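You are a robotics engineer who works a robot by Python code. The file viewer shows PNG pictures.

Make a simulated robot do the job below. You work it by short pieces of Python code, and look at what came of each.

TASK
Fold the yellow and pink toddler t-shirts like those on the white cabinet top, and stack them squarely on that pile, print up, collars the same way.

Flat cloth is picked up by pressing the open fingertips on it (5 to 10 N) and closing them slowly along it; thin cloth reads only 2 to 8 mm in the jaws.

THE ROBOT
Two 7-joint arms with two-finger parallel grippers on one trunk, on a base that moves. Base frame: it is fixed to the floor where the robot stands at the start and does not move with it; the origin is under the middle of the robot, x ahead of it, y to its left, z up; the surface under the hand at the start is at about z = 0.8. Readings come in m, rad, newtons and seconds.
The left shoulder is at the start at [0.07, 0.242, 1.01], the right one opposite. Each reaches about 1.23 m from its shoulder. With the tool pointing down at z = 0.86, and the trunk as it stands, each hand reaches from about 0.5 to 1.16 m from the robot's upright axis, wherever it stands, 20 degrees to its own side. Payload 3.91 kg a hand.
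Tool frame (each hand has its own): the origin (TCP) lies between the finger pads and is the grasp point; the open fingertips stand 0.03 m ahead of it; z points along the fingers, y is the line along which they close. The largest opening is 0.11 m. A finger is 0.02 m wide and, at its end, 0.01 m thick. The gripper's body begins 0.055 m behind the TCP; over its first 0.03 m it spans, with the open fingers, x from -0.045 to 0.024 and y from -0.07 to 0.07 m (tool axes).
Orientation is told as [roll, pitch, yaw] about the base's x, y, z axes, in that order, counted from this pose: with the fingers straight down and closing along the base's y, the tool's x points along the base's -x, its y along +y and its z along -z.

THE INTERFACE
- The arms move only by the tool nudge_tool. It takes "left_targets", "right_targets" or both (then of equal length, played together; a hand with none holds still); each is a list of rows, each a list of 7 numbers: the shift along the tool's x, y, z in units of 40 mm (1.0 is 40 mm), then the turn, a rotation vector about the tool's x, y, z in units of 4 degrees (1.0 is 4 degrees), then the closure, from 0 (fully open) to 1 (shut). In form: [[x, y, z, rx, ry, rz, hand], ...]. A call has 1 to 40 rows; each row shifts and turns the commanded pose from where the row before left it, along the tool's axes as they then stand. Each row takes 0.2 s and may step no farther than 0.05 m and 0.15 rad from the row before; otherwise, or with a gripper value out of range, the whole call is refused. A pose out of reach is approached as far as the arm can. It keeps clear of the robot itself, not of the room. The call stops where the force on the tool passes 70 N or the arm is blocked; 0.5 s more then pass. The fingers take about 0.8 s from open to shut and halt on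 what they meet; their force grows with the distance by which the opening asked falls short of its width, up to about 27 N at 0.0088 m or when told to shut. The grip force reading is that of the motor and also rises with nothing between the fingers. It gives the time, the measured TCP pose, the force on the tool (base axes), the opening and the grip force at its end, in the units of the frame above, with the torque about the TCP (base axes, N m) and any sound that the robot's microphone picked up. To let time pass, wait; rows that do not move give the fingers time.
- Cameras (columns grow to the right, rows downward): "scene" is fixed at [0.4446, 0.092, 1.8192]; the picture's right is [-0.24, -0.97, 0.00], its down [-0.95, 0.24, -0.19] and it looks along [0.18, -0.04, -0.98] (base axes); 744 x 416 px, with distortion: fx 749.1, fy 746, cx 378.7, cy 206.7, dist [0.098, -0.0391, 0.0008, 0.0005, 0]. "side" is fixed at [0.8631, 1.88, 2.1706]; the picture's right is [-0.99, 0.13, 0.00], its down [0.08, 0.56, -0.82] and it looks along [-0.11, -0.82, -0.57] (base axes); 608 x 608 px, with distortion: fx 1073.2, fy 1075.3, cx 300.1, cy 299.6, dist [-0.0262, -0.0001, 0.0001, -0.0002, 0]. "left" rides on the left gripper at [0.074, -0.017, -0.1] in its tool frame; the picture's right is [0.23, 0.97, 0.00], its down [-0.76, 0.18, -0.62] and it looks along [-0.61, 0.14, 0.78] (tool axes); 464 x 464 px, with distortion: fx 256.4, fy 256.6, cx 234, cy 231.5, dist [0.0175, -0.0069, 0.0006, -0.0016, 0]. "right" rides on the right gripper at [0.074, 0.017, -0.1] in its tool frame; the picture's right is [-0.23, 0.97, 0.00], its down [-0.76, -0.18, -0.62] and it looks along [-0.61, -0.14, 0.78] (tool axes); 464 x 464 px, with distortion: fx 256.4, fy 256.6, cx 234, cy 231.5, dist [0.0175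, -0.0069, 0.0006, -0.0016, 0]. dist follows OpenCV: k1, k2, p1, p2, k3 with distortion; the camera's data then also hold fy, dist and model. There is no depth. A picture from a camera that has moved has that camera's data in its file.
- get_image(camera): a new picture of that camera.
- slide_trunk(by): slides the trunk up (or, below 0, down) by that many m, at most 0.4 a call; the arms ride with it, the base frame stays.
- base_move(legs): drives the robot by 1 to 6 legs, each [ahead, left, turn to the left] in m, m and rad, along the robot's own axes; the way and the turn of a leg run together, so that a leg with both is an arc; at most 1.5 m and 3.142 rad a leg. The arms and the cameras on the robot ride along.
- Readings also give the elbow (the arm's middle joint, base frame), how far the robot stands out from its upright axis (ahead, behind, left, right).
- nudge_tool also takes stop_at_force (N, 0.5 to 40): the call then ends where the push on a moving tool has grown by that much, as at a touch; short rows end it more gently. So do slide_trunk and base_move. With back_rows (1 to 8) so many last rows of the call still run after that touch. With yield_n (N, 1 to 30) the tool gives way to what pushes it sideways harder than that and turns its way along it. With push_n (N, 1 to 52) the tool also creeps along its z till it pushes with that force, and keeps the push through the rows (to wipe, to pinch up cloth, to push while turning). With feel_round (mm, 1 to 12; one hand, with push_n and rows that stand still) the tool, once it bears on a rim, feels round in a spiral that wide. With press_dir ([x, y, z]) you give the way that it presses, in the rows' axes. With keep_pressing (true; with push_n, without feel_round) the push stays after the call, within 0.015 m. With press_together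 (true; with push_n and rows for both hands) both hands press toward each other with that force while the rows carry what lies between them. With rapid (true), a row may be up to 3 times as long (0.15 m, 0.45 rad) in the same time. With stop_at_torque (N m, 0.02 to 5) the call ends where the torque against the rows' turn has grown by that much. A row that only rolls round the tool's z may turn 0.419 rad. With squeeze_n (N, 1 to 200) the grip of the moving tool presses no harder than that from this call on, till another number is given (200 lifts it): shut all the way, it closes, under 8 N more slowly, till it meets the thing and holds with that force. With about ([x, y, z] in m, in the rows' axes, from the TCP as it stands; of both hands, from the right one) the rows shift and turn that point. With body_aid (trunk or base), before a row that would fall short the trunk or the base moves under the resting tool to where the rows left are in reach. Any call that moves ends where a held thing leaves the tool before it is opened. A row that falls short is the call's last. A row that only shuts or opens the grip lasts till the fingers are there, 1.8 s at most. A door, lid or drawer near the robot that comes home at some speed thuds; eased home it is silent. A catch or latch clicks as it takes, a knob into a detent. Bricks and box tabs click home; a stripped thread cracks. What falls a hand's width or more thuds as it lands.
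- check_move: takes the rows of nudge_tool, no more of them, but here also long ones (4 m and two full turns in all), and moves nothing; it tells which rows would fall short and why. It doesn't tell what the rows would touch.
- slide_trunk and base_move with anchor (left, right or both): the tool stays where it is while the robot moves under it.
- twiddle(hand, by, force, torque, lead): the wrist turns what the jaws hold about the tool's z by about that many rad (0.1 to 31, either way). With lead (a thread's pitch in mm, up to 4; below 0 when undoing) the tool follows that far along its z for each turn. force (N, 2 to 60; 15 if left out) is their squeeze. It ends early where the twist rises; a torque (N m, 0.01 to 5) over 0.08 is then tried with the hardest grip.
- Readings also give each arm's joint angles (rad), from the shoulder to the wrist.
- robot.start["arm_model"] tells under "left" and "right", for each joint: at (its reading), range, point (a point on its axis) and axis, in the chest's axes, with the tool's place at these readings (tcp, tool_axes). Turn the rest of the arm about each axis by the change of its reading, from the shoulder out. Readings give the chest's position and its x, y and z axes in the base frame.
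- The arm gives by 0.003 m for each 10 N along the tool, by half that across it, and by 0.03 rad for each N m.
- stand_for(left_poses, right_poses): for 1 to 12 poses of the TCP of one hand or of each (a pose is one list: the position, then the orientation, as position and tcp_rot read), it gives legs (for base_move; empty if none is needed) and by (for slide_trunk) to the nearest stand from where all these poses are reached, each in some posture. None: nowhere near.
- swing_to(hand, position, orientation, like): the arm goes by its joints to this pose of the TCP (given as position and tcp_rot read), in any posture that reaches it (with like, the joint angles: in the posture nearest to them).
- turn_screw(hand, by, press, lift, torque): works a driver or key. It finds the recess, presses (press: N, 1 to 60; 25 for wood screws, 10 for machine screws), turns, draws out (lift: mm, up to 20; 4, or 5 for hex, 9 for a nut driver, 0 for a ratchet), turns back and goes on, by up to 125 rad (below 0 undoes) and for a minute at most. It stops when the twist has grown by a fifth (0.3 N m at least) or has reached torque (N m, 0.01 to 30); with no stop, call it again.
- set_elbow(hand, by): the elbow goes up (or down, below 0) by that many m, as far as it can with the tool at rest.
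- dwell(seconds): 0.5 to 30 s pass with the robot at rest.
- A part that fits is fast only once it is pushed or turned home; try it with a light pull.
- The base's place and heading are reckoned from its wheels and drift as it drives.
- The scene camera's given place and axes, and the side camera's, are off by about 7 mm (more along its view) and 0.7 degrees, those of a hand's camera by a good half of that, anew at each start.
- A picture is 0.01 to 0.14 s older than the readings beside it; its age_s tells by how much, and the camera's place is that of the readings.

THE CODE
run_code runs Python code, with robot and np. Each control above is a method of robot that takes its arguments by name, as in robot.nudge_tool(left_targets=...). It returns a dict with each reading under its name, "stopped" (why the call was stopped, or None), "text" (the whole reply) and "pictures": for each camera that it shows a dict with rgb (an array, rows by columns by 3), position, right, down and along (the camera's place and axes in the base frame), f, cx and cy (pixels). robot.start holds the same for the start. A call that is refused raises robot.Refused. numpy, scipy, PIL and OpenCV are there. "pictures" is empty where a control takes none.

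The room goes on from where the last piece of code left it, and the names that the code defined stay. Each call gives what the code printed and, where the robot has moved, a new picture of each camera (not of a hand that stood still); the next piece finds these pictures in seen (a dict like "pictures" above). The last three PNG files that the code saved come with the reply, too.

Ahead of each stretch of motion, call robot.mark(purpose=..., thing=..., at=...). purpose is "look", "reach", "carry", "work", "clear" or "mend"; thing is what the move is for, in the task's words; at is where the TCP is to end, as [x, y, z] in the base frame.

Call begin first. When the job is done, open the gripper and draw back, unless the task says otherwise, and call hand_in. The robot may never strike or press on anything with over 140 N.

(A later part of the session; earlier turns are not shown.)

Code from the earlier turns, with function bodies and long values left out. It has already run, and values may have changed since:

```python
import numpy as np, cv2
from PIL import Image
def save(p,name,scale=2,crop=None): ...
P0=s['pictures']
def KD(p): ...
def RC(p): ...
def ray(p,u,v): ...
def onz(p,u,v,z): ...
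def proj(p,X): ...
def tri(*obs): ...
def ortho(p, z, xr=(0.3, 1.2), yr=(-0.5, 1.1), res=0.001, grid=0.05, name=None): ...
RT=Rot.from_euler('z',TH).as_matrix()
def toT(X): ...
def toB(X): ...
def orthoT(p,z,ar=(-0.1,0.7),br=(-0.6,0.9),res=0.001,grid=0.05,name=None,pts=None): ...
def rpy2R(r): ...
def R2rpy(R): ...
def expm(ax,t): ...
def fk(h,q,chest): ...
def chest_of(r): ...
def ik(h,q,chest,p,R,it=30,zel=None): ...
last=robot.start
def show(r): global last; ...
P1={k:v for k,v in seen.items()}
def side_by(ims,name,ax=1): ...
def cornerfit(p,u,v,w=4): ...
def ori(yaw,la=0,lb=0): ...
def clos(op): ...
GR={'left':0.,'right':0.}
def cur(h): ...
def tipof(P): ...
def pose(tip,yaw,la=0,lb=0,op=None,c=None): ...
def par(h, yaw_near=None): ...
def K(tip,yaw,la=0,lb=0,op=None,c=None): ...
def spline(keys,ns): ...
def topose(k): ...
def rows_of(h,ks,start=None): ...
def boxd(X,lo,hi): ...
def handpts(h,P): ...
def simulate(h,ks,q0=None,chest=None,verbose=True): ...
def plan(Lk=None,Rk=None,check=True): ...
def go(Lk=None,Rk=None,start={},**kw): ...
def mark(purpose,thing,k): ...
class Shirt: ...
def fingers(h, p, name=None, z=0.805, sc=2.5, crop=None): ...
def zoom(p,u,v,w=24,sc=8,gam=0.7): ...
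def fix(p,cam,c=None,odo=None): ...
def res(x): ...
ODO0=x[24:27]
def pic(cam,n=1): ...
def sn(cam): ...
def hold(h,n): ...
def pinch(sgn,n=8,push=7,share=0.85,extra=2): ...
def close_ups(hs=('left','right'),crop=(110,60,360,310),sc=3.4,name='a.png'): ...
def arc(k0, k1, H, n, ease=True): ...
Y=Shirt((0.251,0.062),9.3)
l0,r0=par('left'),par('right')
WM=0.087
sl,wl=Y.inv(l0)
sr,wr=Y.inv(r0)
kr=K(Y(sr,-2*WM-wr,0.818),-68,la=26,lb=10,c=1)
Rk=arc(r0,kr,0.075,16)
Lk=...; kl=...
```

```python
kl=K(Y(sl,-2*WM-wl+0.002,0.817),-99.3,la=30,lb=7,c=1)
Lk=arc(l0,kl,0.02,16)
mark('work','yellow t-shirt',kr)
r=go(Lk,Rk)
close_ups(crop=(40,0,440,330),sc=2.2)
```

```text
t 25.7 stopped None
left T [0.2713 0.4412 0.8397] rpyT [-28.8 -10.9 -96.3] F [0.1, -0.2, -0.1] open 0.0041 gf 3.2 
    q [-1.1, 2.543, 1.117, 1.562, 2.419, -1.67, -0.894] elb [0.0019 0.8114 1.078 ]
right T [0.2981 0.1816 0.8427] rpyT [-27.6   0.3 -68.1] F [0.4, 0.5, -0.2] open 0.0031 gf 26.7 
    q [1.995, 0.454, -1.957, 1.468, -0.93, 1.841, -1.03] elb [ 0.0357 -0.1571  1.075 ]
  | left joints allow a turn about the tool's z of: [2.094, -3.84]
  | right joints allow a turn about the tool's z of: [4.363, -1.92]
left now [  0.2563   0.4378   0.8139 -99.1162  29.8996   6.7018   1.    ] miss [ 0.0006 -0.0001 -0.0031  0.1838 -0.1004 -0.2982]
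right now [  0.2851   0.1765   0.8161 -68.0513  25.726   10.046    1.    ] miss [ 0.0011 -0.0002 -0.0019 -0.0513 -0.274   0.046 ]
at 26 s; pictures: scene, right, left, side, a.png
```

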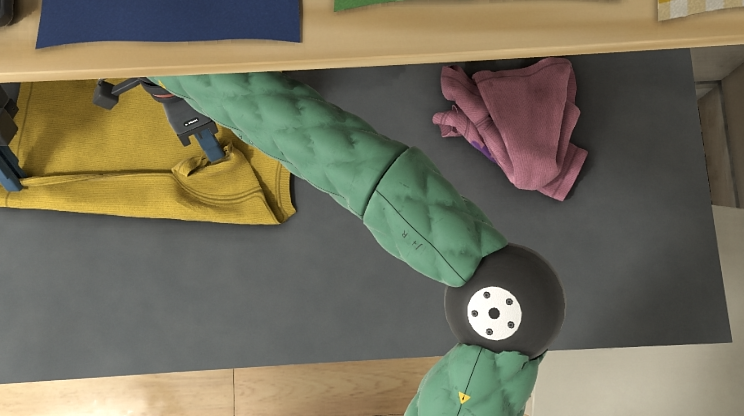

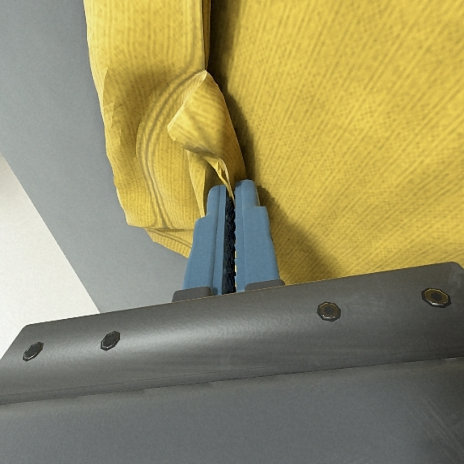

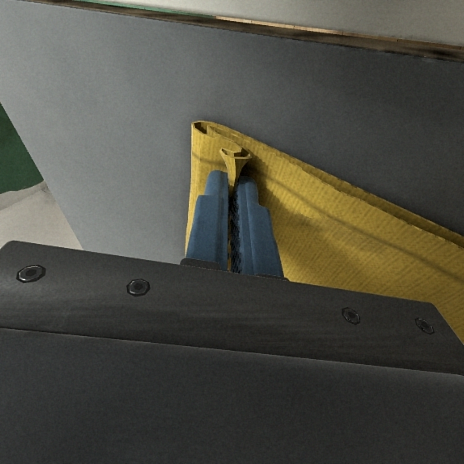

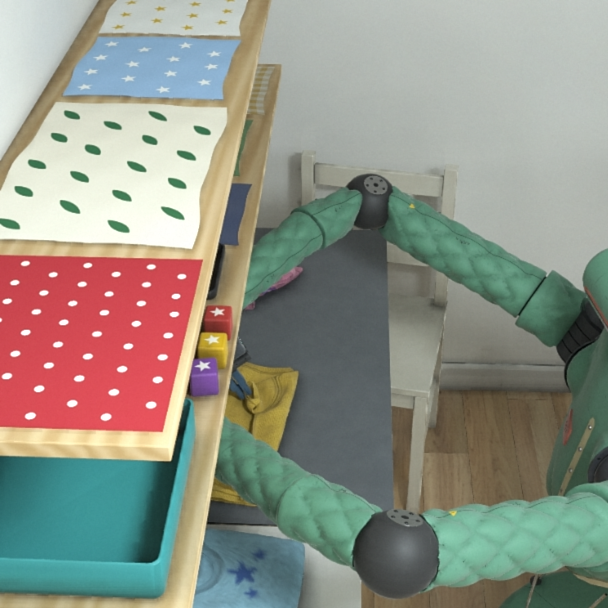

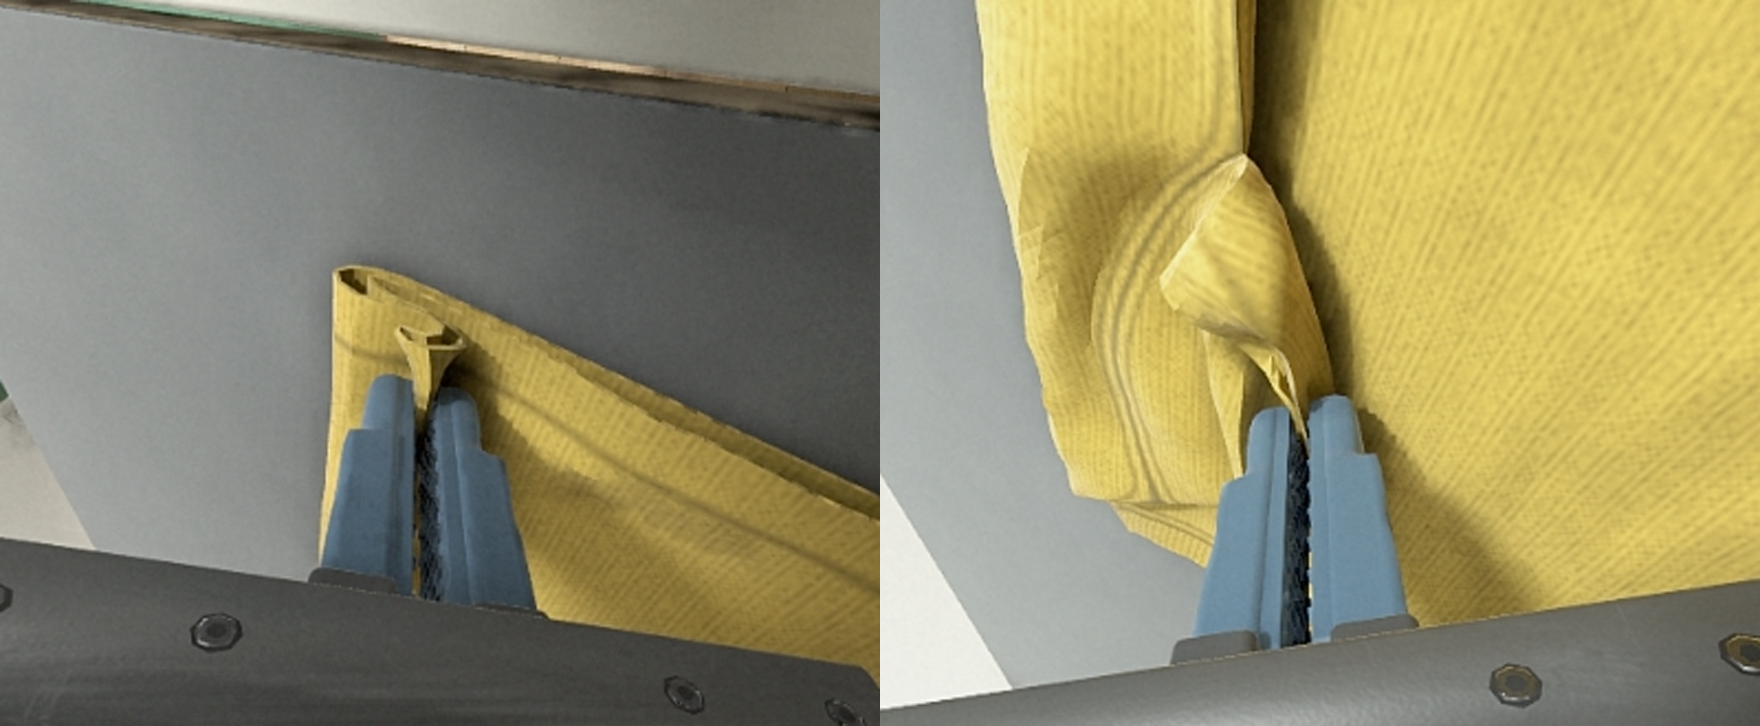

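```python
def overlayY(im,Y,ar,br,res,w=0.083,s0=0,s1=0.4):
    pts=[Y(s0,-w,0),Y(s1,-w,0),Y(s1,w,0),Y(s0,w,0)]
    cv2.polylines(im,[np.array([[(br[1]-p[1])/res,(ar[1]-p[0])/res] for p in pts]).round().astype(np.int32)],True,(255,0,255),1); return im
def top(cam,z=0.808,ar=(0.05,0.5),br=(0.0,0.55),res=0.0005,Ys=None,p=None,**k):
    im=orthoT(pic(cam,1) if p is None else p,z,ar,br,res)
    if Ys is not None: overlayY(im,Ys,ar,br,res,**k)
    return im
Image.fromarray(top('scene',Ys=Y)).save('a.png')
side_by([top('left',ar=(0.15,0.5),br=(0.3,0.55),Ys=Y),top('right',ar=(0.15,0.5),br=(0.0,0.4),Ys=Y)],'b.png')
```

```text
at 26 s; pictures: a.png, b.png
```

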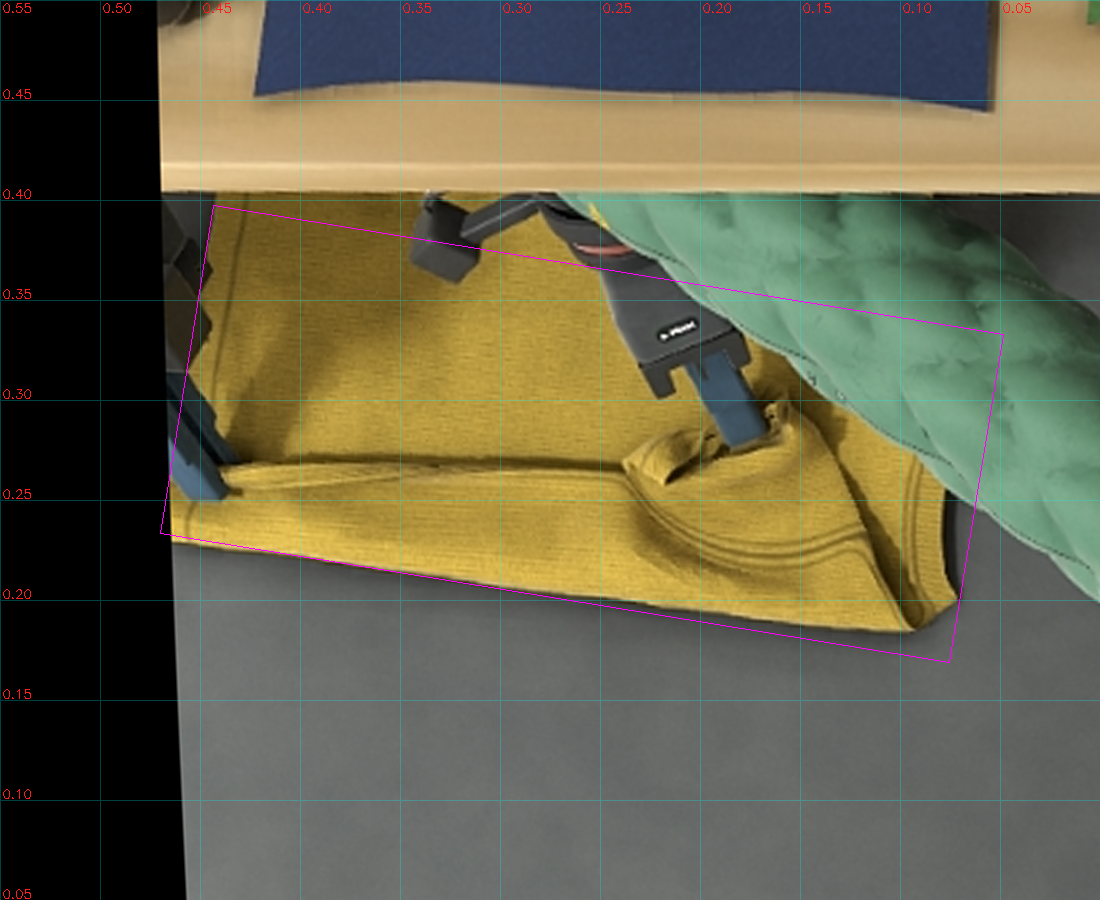

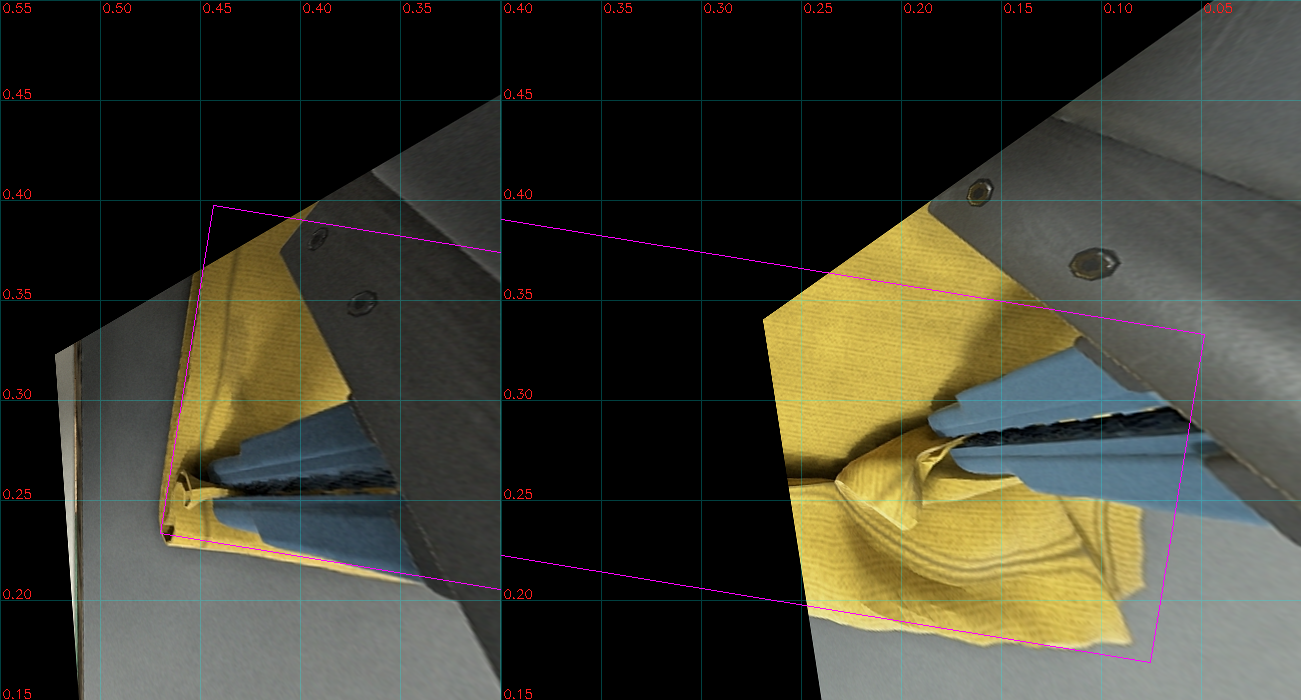

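```python
l0,r0=par('left'),par('right')
dl=np.r_[Y.ew,0]; dr=np.array([np.cos(np.radians(20)),np.sin(np.radians(20)),0])
def at(k,d,z): q=k[:3]+d; q[2]=z; return q
Lk=spline([l0,K(at(l0,0.005*dl,0.819),-99.3,24,5,op=0.02),K(at(l0,0.05*dl,0.817),-99.3,6,7,op=0.02),K(at(l0,0.062*dl+[0,0.01,0],0.845),-99.3,-4,7,op=0.03)],[4,6,3])
Rk=spline([r0,K(at(r0,0.005*dr,0.820),-68,22,8,op=0.02),K(at(r0,0.058*dr,0.817),-68,4,2,op=0.02),K(at(r0,0.085*dr,0.845),-68,0,0,op=0.035)],[4,6,3])
plan(Lk,Rk)
mark('clear','yellow t-shirt',Rk[-1])
r=go(Lk,Rk)
Image.fromarray(top('scene',Ys=Y)).save('a.png')
```

```text
left 13 rows; max step 0.013 m 0.060 rad
left shelf 0.059 (row 12) table 0.059 ikerr 0.0016 q [-1.    2.48  1.12  1.69  2.02 -1.31 -0.83] elbow [-0.03  0.84  1.11]
right 13 rows; max step 0.015 m 0.067 rad
right shelf 0.055 (row 12) table 0.067 ikerr 0.0001 q [ 2.02  0.47 -1.9   1.46 -1.17  1.51 -1.05] elbow [ 0.03 -0.17  1.08]
hand-hand 0.089 (row 10)
every row is in reach
t 29.5 stopped None
left T [0.3158 0.4414 0.8745] rpyT [  4.8  -6.6 -99.7] F [0.1, 0.0, -0.1] open 0.0302 gf 0.0 
    q [-0.974, 2.489, 1.1, 1.7, 2.044, -1.297, -0.831] elb [-0.0395  0.8371  1.12  ]
right T [0.3638 0.2046 0.8756] rpyT [  0.1   0.3 -67.9] F [0.1, 0.0, 0.1] open 0.0353 gf 0.0 
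    q [2.026, 0.487, -1.892, 1.489, -1.168, 1.504, -1.037] elb [ 0.0224 -0.1728  1.088 ]
  | left joints allow a turn about the tool's z of: [2.094, -3.84]
  | right joints allow a turn about the tool's z of: [4.363, -1.92]
left now [  0.3177   0.4376   0.8448 -99.4718  -3.6407   7.2953   0.7273] miss [ 0.0002 -0.0002 -0.0002 -0.1718  0.3593  0.2953]
right now [  0.3638   0.2048   0.8456 -67.9501   0.0013  -0.3085   0.6818] miss [-0.0012 -0.0008  0.0006  0.0499  0.0013 -0.3085]
at 30 s; pictures: scene, right, left, side, a.png
```

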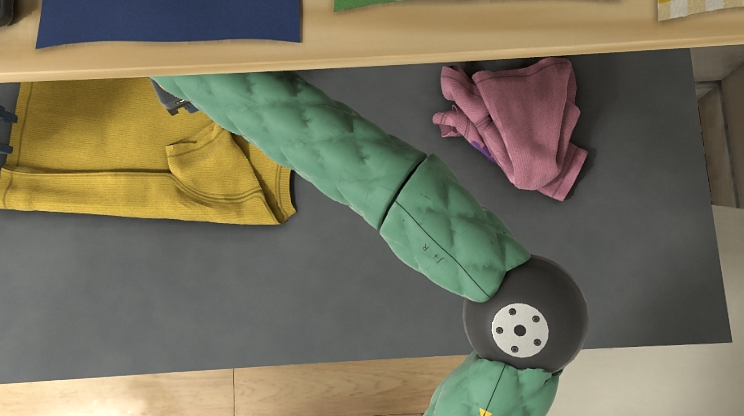

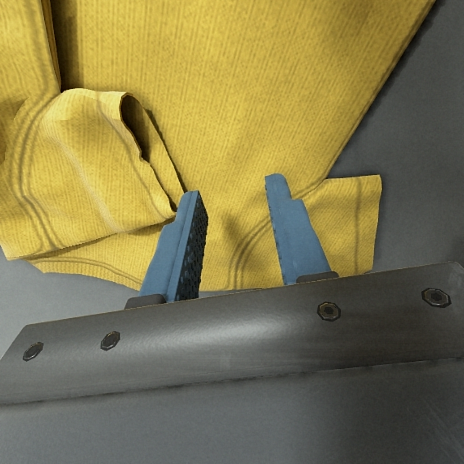

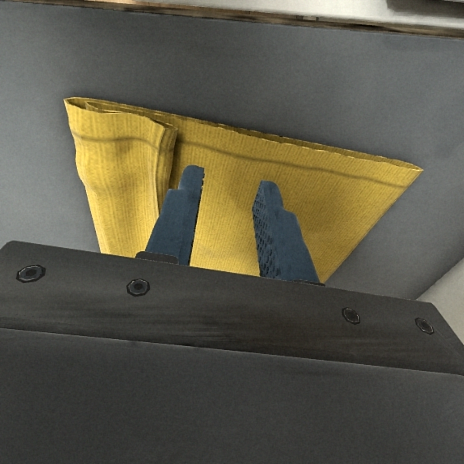

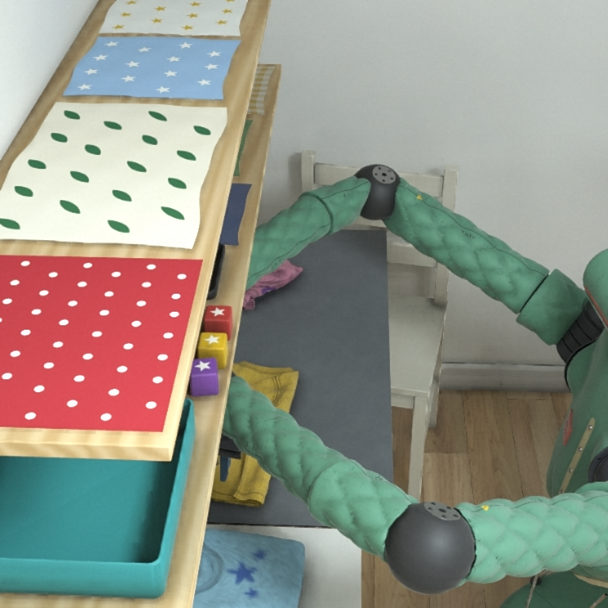

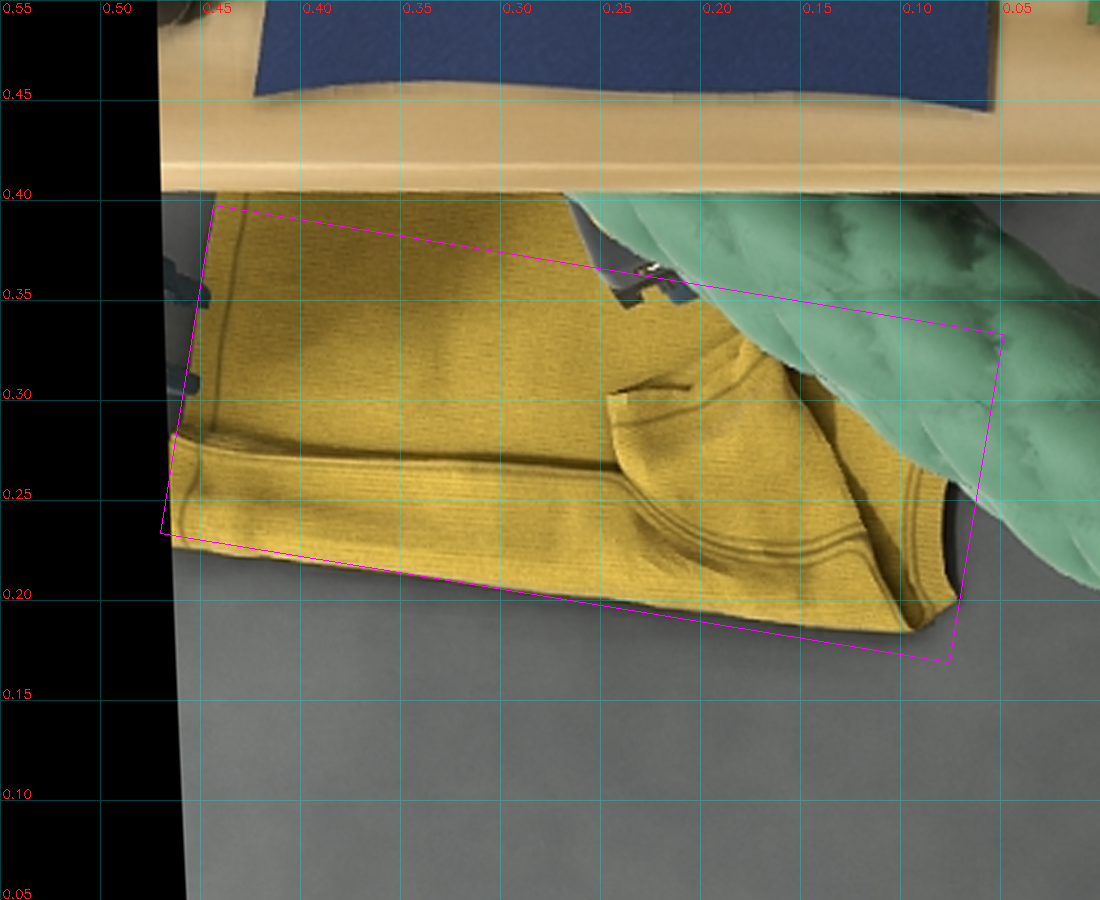

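```python
pl,pr=pic('left',2),pic('right',2)
side_by([top('left',0.805,ar=(0.15,0.6),br=(0.25,0.55),Ys=Y,p=pl),top('right',0.805,ar=(0.15,0.6),br=(0.0,0.45),Ys=Y,p=pr)],'b.png')
for nm,p,u,v in[('far hem',pl,423,169),('far low',pr,380,175),('far pit',pr,326,179),('far tip',pr,372,272),('far side',pr,435,0)]:
    X=toT(onz(p,u,v,0.804)); print(nm,X,Y.inv(X))
# can the left arm reach the far hem corner in its present shoulder posture, with the tool leaning?
for la,lb,w in((0,0,0.135),(-15,5,0.135),(-25,5,0.135)):
    k=K(Y(0.374,w,0.802),-99.3,la,lb,op=0.04); print(la,lb); plan(spline([par('left'),k],[8]),None)
```

```text
far hem [0.4677 0.429  0.804 ] [0.3972 0.1546]
far low [0.4672 0.2157 0.804 ] [0.1866 0.1885]
far pit [0.4307 0.2068 0.804 ] [0.1719 0.1539]
far tip [0.5095 0.1219 0.804 ] [0.1009 0.2454]
far side [0.4473 0.3058 0.804 ] [0.2723 0.1544]
0 0
left 8 rows; max step 0.017 m 0.018 rad
left shelf 0.058 (row 0) table 0.080 ikerr 0.1769 q [-1.13  2.55  1.18  1.29  1.97 -1.46 -0.97] elbow [0.01 0.81 1.07]
left hand would fall short: row 4, 5, 6, 7, 8 (row 4: joint 1, 2 at its end (1 is at the shoulder); short by 0.009 m and 0.017 rad; another posture of the arm reaches the last pose; with body_aid the robot looks for a place from which the rows are in reach)
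-15 5
left 8 rows; max step 0.017 m 0.025 rad
left shelf 0.060 (row 0) table 0.066 ikerr 0.0737 q [-1.13  2.55  1.18  1.46  1.8  -1.21 -0.85] elbow [0.01 0.81 1.07]
left hand would fall short: row 6, 7, 8 (row 6: joint 1, 2 at its end (1 is at the shoulder); short by 0.006 m and 0.0 rad; another posture of the arm reaches the last pose; with body_aid the robot looks for a place from which the rows are in reach)
-25 5
left 8 rows; max step 0.016 m 0.047 rad
left shelf 0.062 (row 0) table 0.054 ikerr 0.0277 q [-1.13  2.55  1.17  1.57  1.61 -1.09 -0.73] elbow [0.01 0.81 1.07]
left hand would fall short: row 8 (row 8: joint 1, 2 at its end (1 is at the shoulder); short by 0.006 m and 0.017 rad; another posture of the arm reaches the last pose; with body_aid the robot looks for a place from which the rows are in reach)
at 30 s; pictures: scene, side, b.png
```

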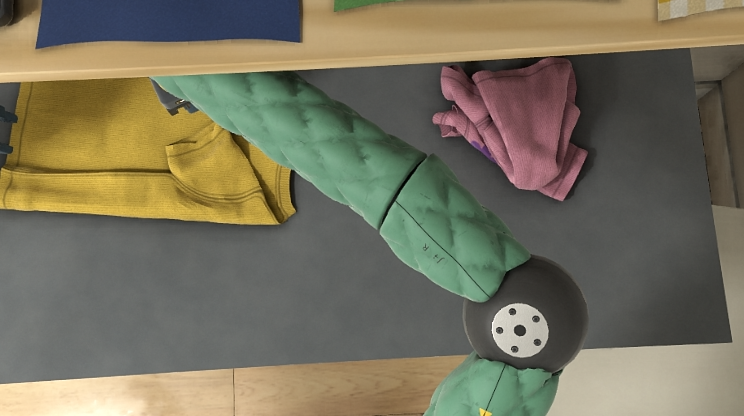

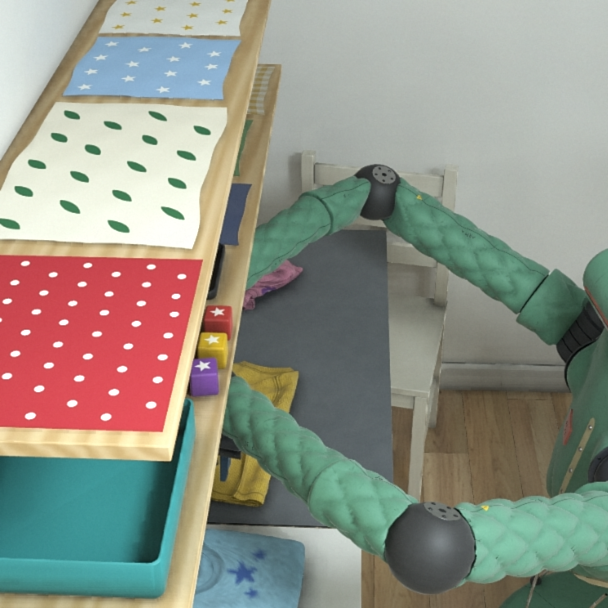

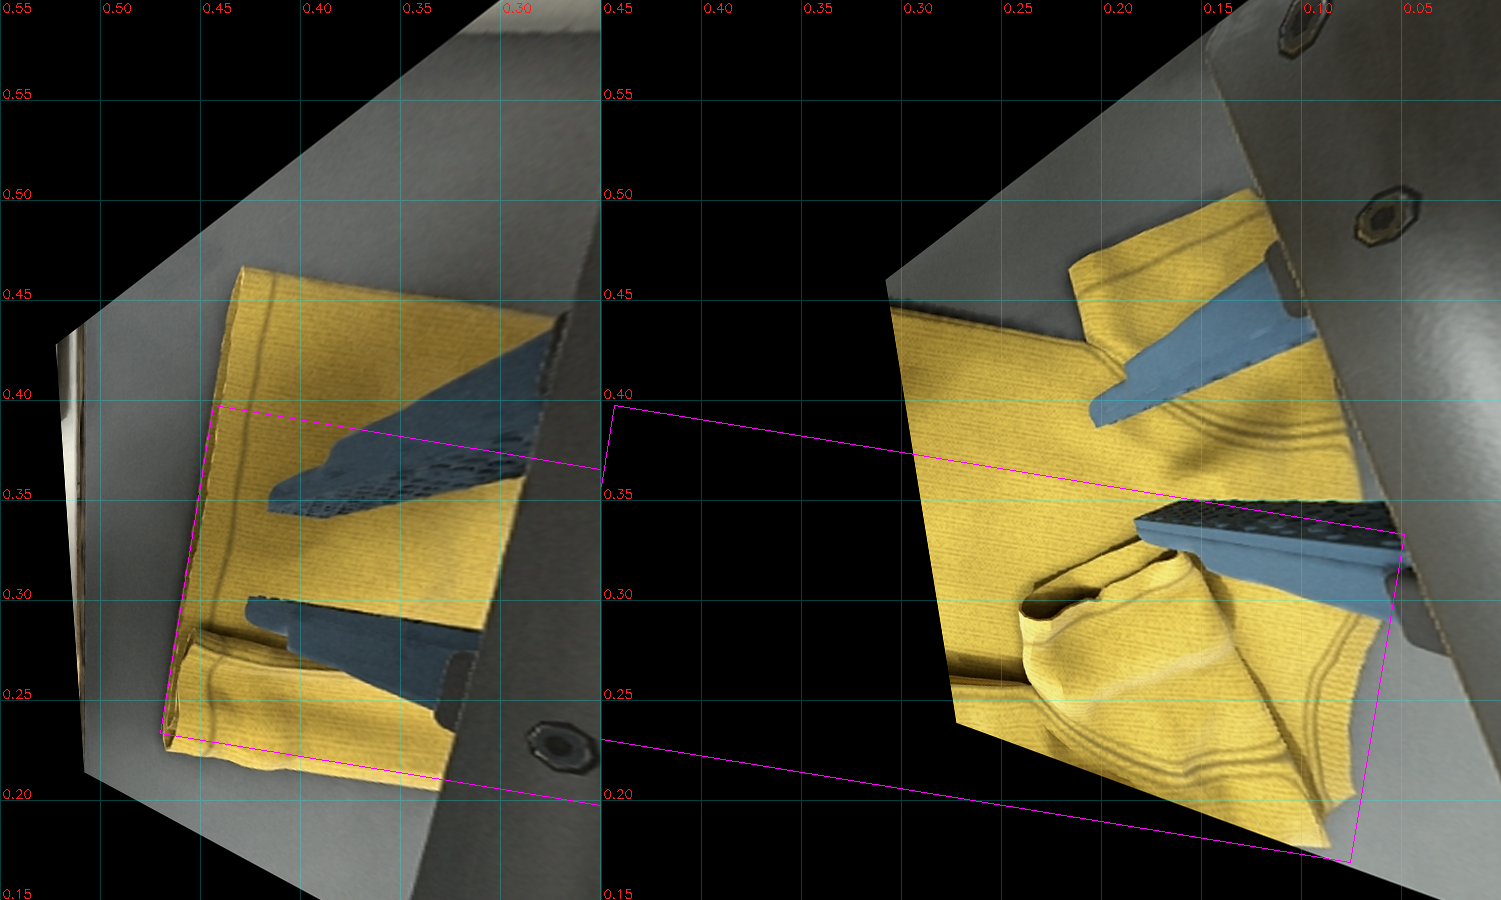

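```python
ch=chest_of(last)
def swing_sim(h,q0,q1,n=30):
    T=[];ws=9;wt=9
    for t in np.linspace(0,1,n):
        p,R,J,_=fk(h,q0+(q1-q0)*t,ch); P=(toT(p),RT.T@R,0.6); X,rr=handpts(h,P); el=toT(J[3]); wr=P[0]-0.19*P[1][:,2]
        tt=np.linspace(0,1,12)[:,None]; X=np.vstack([X,wr+tt*(el-wr),P[0]+0.03*P[1][:,2]]); rr=np.r_[rr,0.045+0.017*tt[:,0],0.02]
        ws=min(ws,(boxd(X,[0.255,-0.7,1.177],[0.7,1.1,1.46])-rr).min()); wt=min(wt,(boxd(X,[0,-0.5,0.7],[0.7,1.0,0.84])-rr).min()); T.append(P[0])
    T=np.array(T); d=np.linalg.norm(T-(T[0]+np.linspace(0,1,n)[:,None]*(T[-1]-T[0])),axis=1).max()
    return d,ws,wt,T
for st,en in(((0.03,0.70,0.93),(0.05,0.62,0.92)),((0.02,0.78,0.93),(0.04,0.72,0.92)),((0.0,0.84,0.93),(0.02,0.8,0.92)),((-0.05,0.7,0.93),(-0.02,0.66,0.92))):
    ks=spline([par('left'),K((0.2,0.53,0.885),-99,0,0,op=0.04),K(st,-99,0,0,op=0.04)],[4,6])
    q0=simulate('left',ks)[-1][0]
    qf=q0+np.array([np.pi,0,-np.pi,0,0,0,0]); qf[1]=np.pi-q0[1]
    Pe=topose(K(en,-99,0,0,op=0.04))
    for zel in(0.9,0.97,1.03):
        q1,e=ik('left',qf,ch,toB(Pe[0]),RT@Pe[1],60,zel=zel)
        d,ws,wt,T=swing_sim('left',q0,q1); print('   ',zel,q1.round(2),'e %.3f dev %.3f shelf %.3f top %.3f'%(e,d,ws,wt),T.min(0).round(2),T.max(0).round(2))
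```

```text
left shelf 0.036 (row 2) table 0.131 ikerr 0.0000 q [-0.54  1.84  1.02  2.18  2.04 -1.79 -0.86] elbow [-0.31  1.05  1.02]
    0.9 [ 1.57  1.13 -0.97  2.19  1.94 -1.99 -0.57] e 0.027 dev 0.137 shelf 0.158 top 0.017 [-0.01  0.61  0.91] [0.05 0.79 0.96]
    0.97 [ 1.93  1.19 -1.4   2.19  1.99 -1.89 -0.64] e 0.000 dev 0.127 shelf 0.158 top 0.015 [-0.01  0.62  0.9 ] [0.05 0.78 0.96]
    1.03 [ 2.29  1.18 -1.81  2.19  2.03 -1.76 -0.7 ] e 0.000 dev 0.120 shelf 0.157 top 0.010 [-0.    0.62  0.9 ] [0.05 0.78 0.96]
left shelf 0.035 (row 2) table 0.131 ikerr 0.0000 q [-0.5   1.71  1.01  2.13  1.96 -1.92 -0.99] elbow [-0.35  1.07  0.97]
    0.9 [ 1.57  1.32 -0.99  2.15  1.92 -1.99 -0.8 ] e 0.028 dev 0.078 shelf 0.168 top 0.032 [-0.    0.71  0.92] [0.05 0.82 0.96]
    0.97 [ 2.24  1.35 -1.74  2.15  1.97 -1.89 -0.87] e 0.000 dev 0.069 shelf 0.168 top 0.024 [-0.    0.72  0.91] [0.04 0.82 0.96]
    1.03 [ 2.71  1.3  -2.28  2.15  2.02 -1.76 -0.92] e 0.000 dev 0.064 shelf 0.162 top 0.013 [0.   0.71 0.9 ] [0.05 0.81 0.96]
left shelf 0.035 (row 2) table 0.131 ikerr 0.0201 q [-0.43  1.61  1.    2.1   1.91 -1.99 -1.09] elbow [-0.38  1.07  0.92]
    0.9 [ 1.57  1.46 -1.    2.12  1.89 -1.99 -0.99] e 0.029 dev 0.028 shelf 0.188 top 0.050 [0.   0.79 0.94] [0.03 0.84 0.96]
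    0.97 [ 2.92  1.44 -2.44  2.12  1.95 -1.89 -1.05] e 0.000 dev 0.032 shelf 0.179 top 0.037 [0.   0.79 0.93] [0.03 0.84 0.96]
    1.03 [ 2.95  1.38 -2.55  2.12  1.98 -1.82 -1.08] e 0.040 dev 0.051 shelf 0.163 top 0.019 [0.   0.76 0.91] [0.05 0.84 0.96]
left shelf 0.034 (row 2) table 0.131 ikerr 0.0000 q [-0.45  1.73  1.05  2.32  2.1  -1.88 -0.78] elbow [-0.35  1.06  0.98]
    0.9 [ 1.56  1.28 -0.91  2.3   2.03 -1.99 -0.59] e 0.024 dev 0.072 shelf 0.227 top 0.049 [-0.06  0.65  0.93] [-0.02  0.74  0.96]
    0.97 [ 2.16  1.34 -1.58  2.3   2.06 -1.88 -0.68] e 0.000 dev 0.063 shelf 0.227 top 0.046 [-0.06  0.66  0.92] [-0.02  0.74  0.96]
    1.03 [ 2.67  1.3  -2.15  2.3   2.1  -1.76 -0.75] e 0.000 dev 0.056 shelf 0.224 top 0.037 [-0.06  0.65  0.92] [-0.02  0.73  0.96]
at 30 s; pictures: none, as the robot has not moved
```

```python
nf=np.array([-0.537,-0.843]); g=np.array([0.135,0.221])+0.016*nf
kr=K(Y(g[0],g[1],0.826),-66.8,op=0.04)
Rk=spline([par('right'),kr],[13])
Lk=spline([par('left'),K((0.17,0.53,0.885),-99,-3,3,op=0.04),K((-0.04,0.72,0.95),-99,0,0,op=0.04)],[5,8])
plan(Lk,Rk)
mark('reach','yellow t-shirt',K(Y(0.372,0.136,0.826),-99.3,op=0.04))
r=go(Lk,Rk)
ch=chest_of(last); q0=np.array(last['left_joint angles'])
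Pe=topose(K((-0.01,0.68,0.94),-99,0,0,op=0.04))
q1,e=ik('left',[2.1,1.33,-1.5,2.27,2.03,-1.88,-0.7],ch,toB(Pe[0]),RT@Pe[1],60,zel=0.975)
d,ws,wt,T=swing_sim('left',q0,q1); print(q1.round(2),'e %.3f dev %.3f shelf %.3f top %.3f'%(e,d,ws,wt),T.min(0).round(2),T.max(0).round(2))
```

```text
left 13 rows; max step 0.037 m 0.018 rad
left shelf 0.048 (row 2) table 0.127 ikerr 0.0000 q [-0.45  1.73  1.07  2.26  2.1  -1.93 -0.82] elbow [-0.35  1.06  0.98]
right 13 rows; max step 0.010 m 0.002 rad
right shelf 0.053 (row 12) table 0.104 ikerr 0.0000 q [ 1.93  0.39 -1.91  1.12 -1.19  1.54 -1.31] elbow [ 0.06 -0.13  1.05]
hand-hand 0.116 (row 0)
every row is in reach
t 33.0 stopped None
left T [-0.0411  0.7196  0.9802] rpyT [  0.1  -0.1 -99.1] F [0.0, 0.1, 0.1] open 0.0394 gf 0.0 
    q [-0.433, 1.731, 1.072, 2.272, 2.11, -1.927, -0.806] elb [-0.3531  1.0651  0.981 ]
right T [0.4763 0.1548 0.8559] rpyT [ -0.    0.2 -66.9] F [-0.4, 0.2, -0.3] open 0.0382 gf 0.0 
    q [1.936, 0.407, -1.906, 1.145, -1.192, 1.539, -1.304] elb [ 0.0556 -0.133   1.052 ]
  | left joints allow a turn about the tool's z of: [2.094, -3.84]
  | right joints allow a turn about the tool's z of: [4.538, -1.571]
left now [ -0.0411   0.7195   0.9502 -99.0613  -0.0951   0.1312   0.6364] miss [-0.0011 -0.0005  0.0002 -0.0613 -0.0951  0.1312]
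right now [  0.4763   0.1549   0.8259 -66.8612   0.0675  -0.1581   0.6364] miss [ 0.      0.0016 -0.0001 -0.0612  0.0675 -0.1581]
[ 2.2   1.34 -1.6   2.25  2.07 -1.92 -0.72] e 0.000 dev 0.068 shelf 0.216 top 0.059 [-0.06  0.68  0.94] [-0.01  0.76  0.99]
at 33 s; pictures: scene, right, left, side
```

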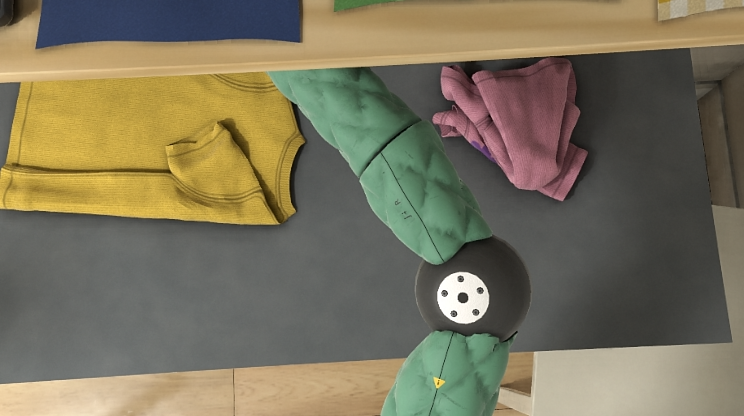

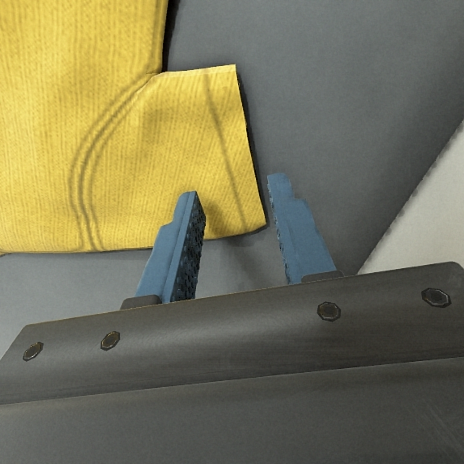

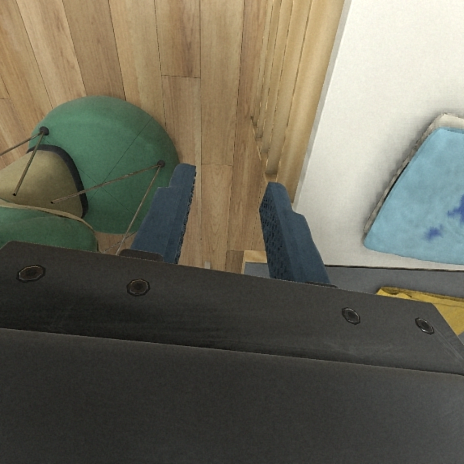

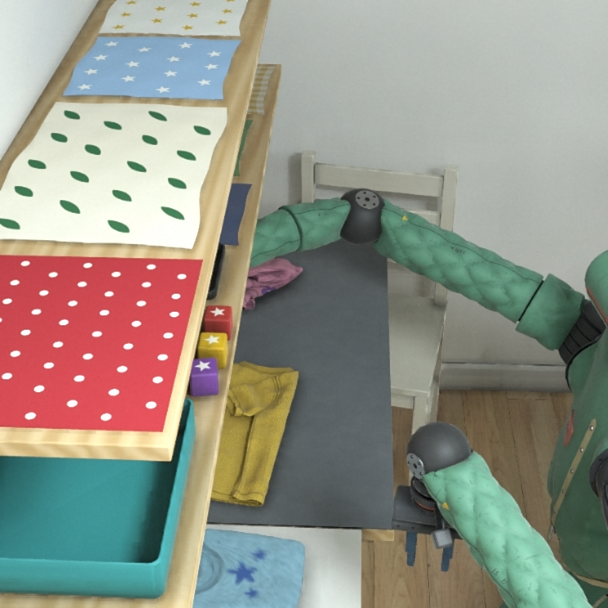

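```python
PL3=pic('left',3)
r=robot.swing_to(hand='left',position=[float(x) for x in toB(Pe[0])],orientation=[float(x) for x in R2rpy(RT@Pe[1])],like=[float(x) for x in q1]); show(r)
PL4=pic('left',3)
save(PL3,'a.png',6,(330,80,464,290)); save(PL4,'b.png',5,(290,30,464,290))
```

```text
Traceback (most recent call last):
  File "code23", line 3, in <module>
    r=robot.swing_to(hand='left',position=[float(x) for x in toB(Pe[0])],orientation=[float(x) for x in R2rpy(RT@Pe[1])],like=[float(x) for x in q1]); show(r)
Refused: it found no way there; nothing moved
at 33 s; pictures: scene, side
```

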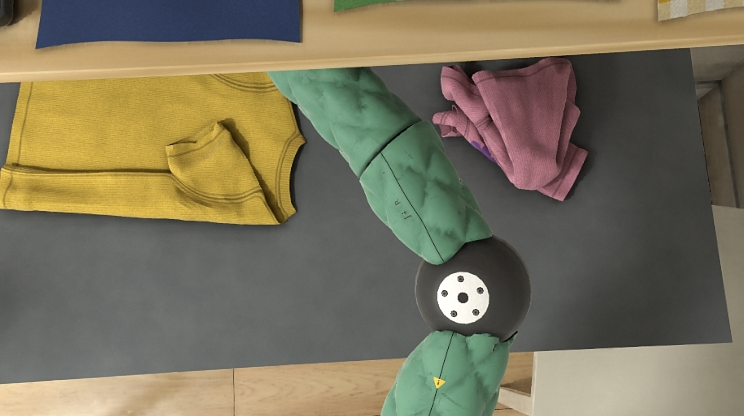

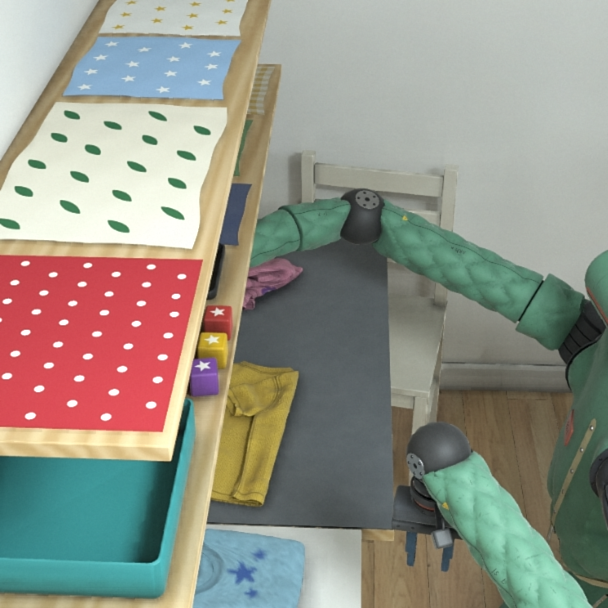

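```python
done=False
for en,la,zel in(((0.02,0.66,0.90),0,1.02),((0.02,0.66,0.90),-15,1.02),((0.0,0.72,0.90),-10,0.98),((0.05,0.64,0.90),-15,1.05),((0.02,0.75,0.90),-20,0.98),((0.03,0.7,0.90),-15,0.93)):
    Pe=topose(K(en,-99,la,0,op=0.04))
    q1,e=ik('left',[2.1,1.33,-1.5,2.27,2.03,-1.88,-0.7],ch,toB(Pe[0]),RT@Pe[1],60,zel=zel)
    d,ws,wt,T=swing_sim('left',q0,q1); print(en,la,q1.round(2),'e %.3f dev %.3f shelf %.3f top %.3f'%(e,d,ws,wt),T.min(0).round(2),T.max(0).round(2))
    if e>0.002 or ws<0.1 or T[:,2].min()<0.89: continue
    try:
        r=robot.swing_to(hand='left',position=[float(x) for x in toB(Pe[0])],orientation=[float(x) for x in R2rpy(RT@Pe[1])],like=[float(x) for x in q1]); show(r); done=True; break
    except robot.Refused as ex: print('   refused',ex)
PL4=pic('left',3)
save(PL3,'a.png',6,(330,80,464,290)); save(PL4,'b.png',5,(290,30,464,290))
```

```text
(0.02, 0.66, 0.9) 0 [ 2.46  1.27 -2.01  2.25  2.02 -1.74 -0.76] e 0.000 dev 0.066 shelf 0.192 top 0.022 [-0.05  0.66  0.91] [0.02 0.76 0.99]
t 44.0 stopped None
left T [0.0197 0.66   0.93  ] rpyT [ -0.2  -0.2 -99.1] F [0.2, 0.0, 0.0] open 0.0394 gf 0.1 
    q [2.377, 1.29, -1.895, 2.262, 2.025, -1.777, -0.74] elb [-0.2833  1.0456  1.006 ]
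right T [0.4768 0.1549 0.8559] rpyT [ -0.    0.2 -66.9] F [0.0, 0.2, -0.1] open 0.0382 gf 0.0 
    q [1.941, 0.405, -1.915, 1.145, -1.185, 1.534, -1.304] elb [ 0.0554 -0.132   1.055 ]
at 44 s; pictures: scene, left, side, a.png, b.png
```

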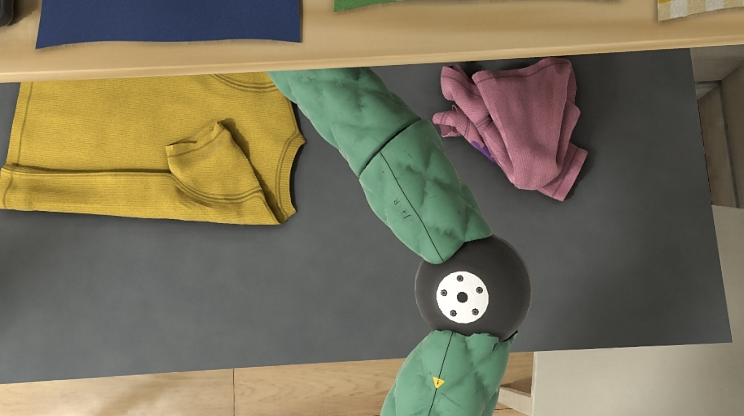

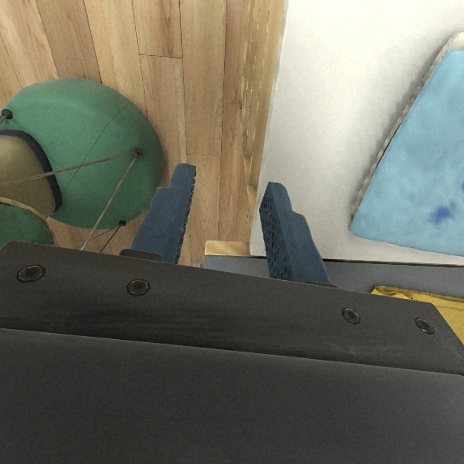

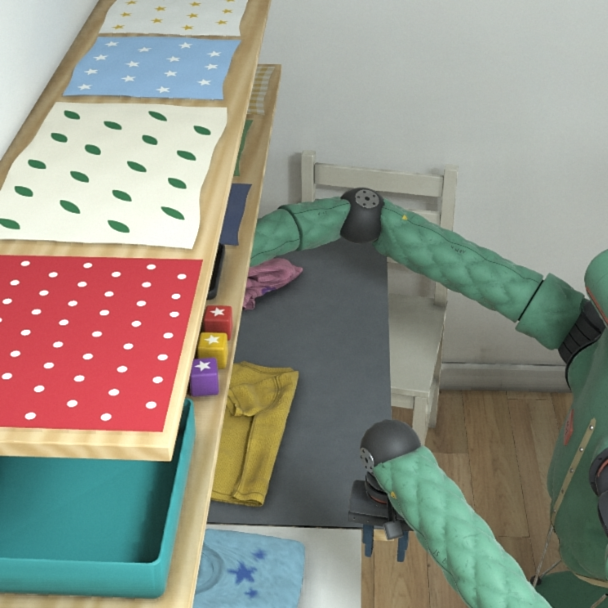

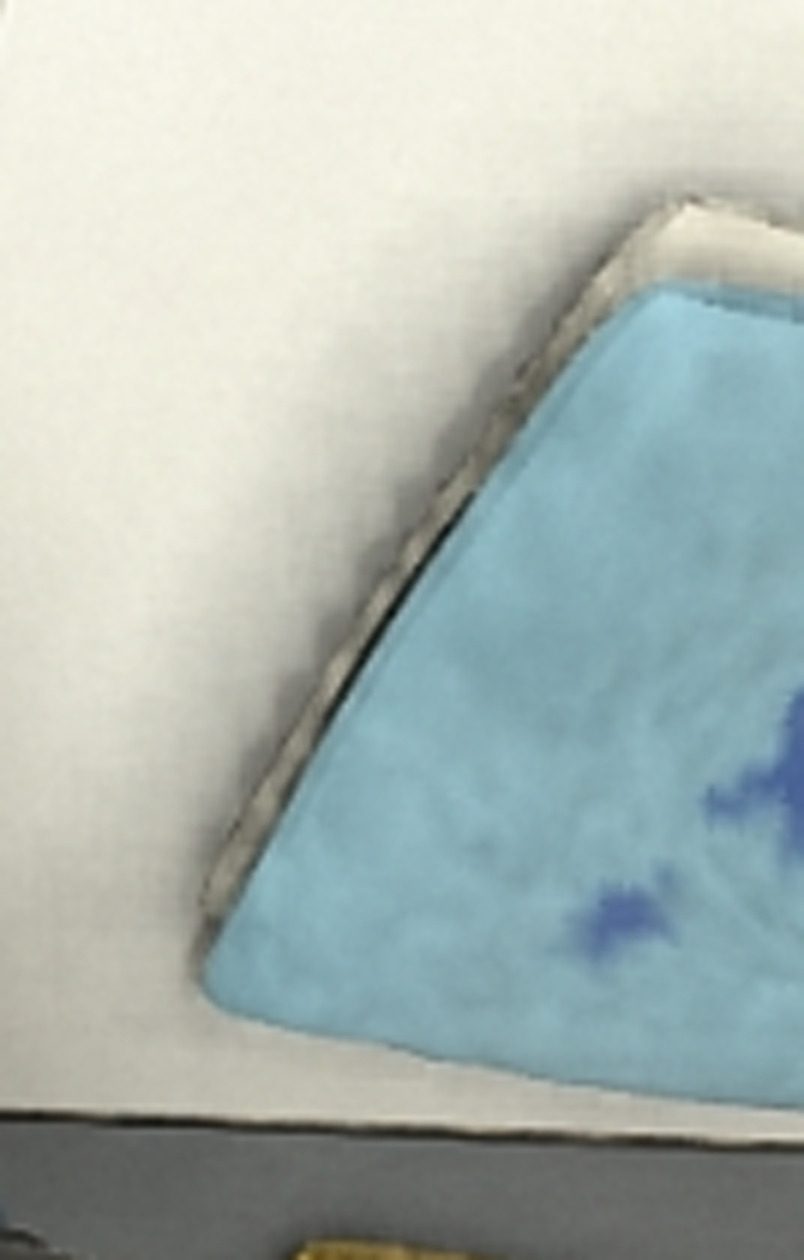

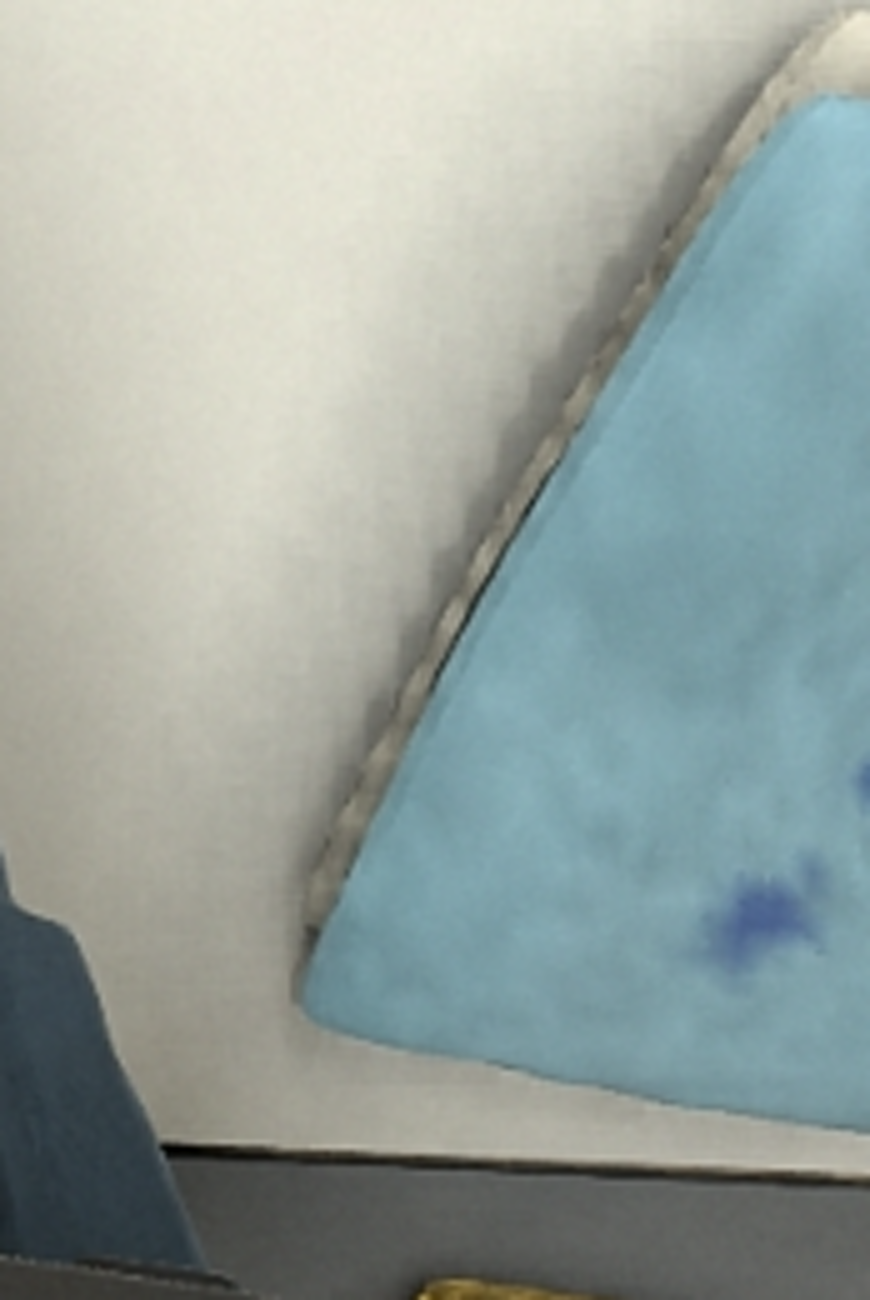

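```python
PL0=fix(P0['left'],'left',odo=ODO0); PL1=fix(P1['left'],'left'); PD=fix(P0['side'],'side')
X,e=tri((PL0,281,211.5),(PL3,433.8,232.5),(PL4,442,213.5),(PD,259.3,554)); print('small star',toT(X),e)
X,e=tri((PL0,293.5,228.5),(PD,243.5,573)); print('big star',toT(X),e)
X,e=tri((PL3,439,127.5),(PL4,454.5,49.5)); print('blue near-left corner',toT(X),e)
X,e=tri((PL3,444.5,113.5),(PL4,461.5,33)); print('cream near-left corner',toT(X),e)
X,e=tri((PL3,363.5,244.5),(PL4,350.3,231),(PL0,283,165)); print('blue near-right corner',toT(X),e)
side_by([orthoT(p,0.832,(0.1,0.4),(0.5,0.78),0.0005,0.02) for p in(PL0,PL3,PD)],'a.png')
kl=K(Y(0.372,0.137,0.826),-99.3,op=0.04)
Lk=spline([par('left'),K((0.22,0.53,0.878),-99,0,0,op=0.04),kl],[6,8])
plan(Lk,None);
```

```text
small star [0.2202 0.609  0.8351] [0.0007942169992802231, 0.0012772590347461658, 0.00167576929867768, 0.002622501779643214]
big star [0.2429 0.6481 0.8367] [6.539015244703912e-05, 6.539015244701725e-05]
blue near-left corner [0.1589 0.7299 0.8277] [0.0006247938291303084, 0.0006247938291301636]
cream near-left corner [0.1707 0.7387 0.81  ] [0.0005251683469195622, 0.0005251683469195932]
blue near-right corner [0.1503 0.5739 0.8219] [0.0009769775613297077, 0.0003806278878520691, 0.00082324502964741]
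left 14 rows; max step 0.043 m 0.001 rad
left shelf 0.034 (row 6) table 0.104 ikerr 0.0000 q [ 1.95  0.42 -1.92  1.23  1.96 -1.52 -0.99] elbow [0.06 0.72 1.06]
every row is in reach
at 44 s; pictures: scene, side, a.png
```

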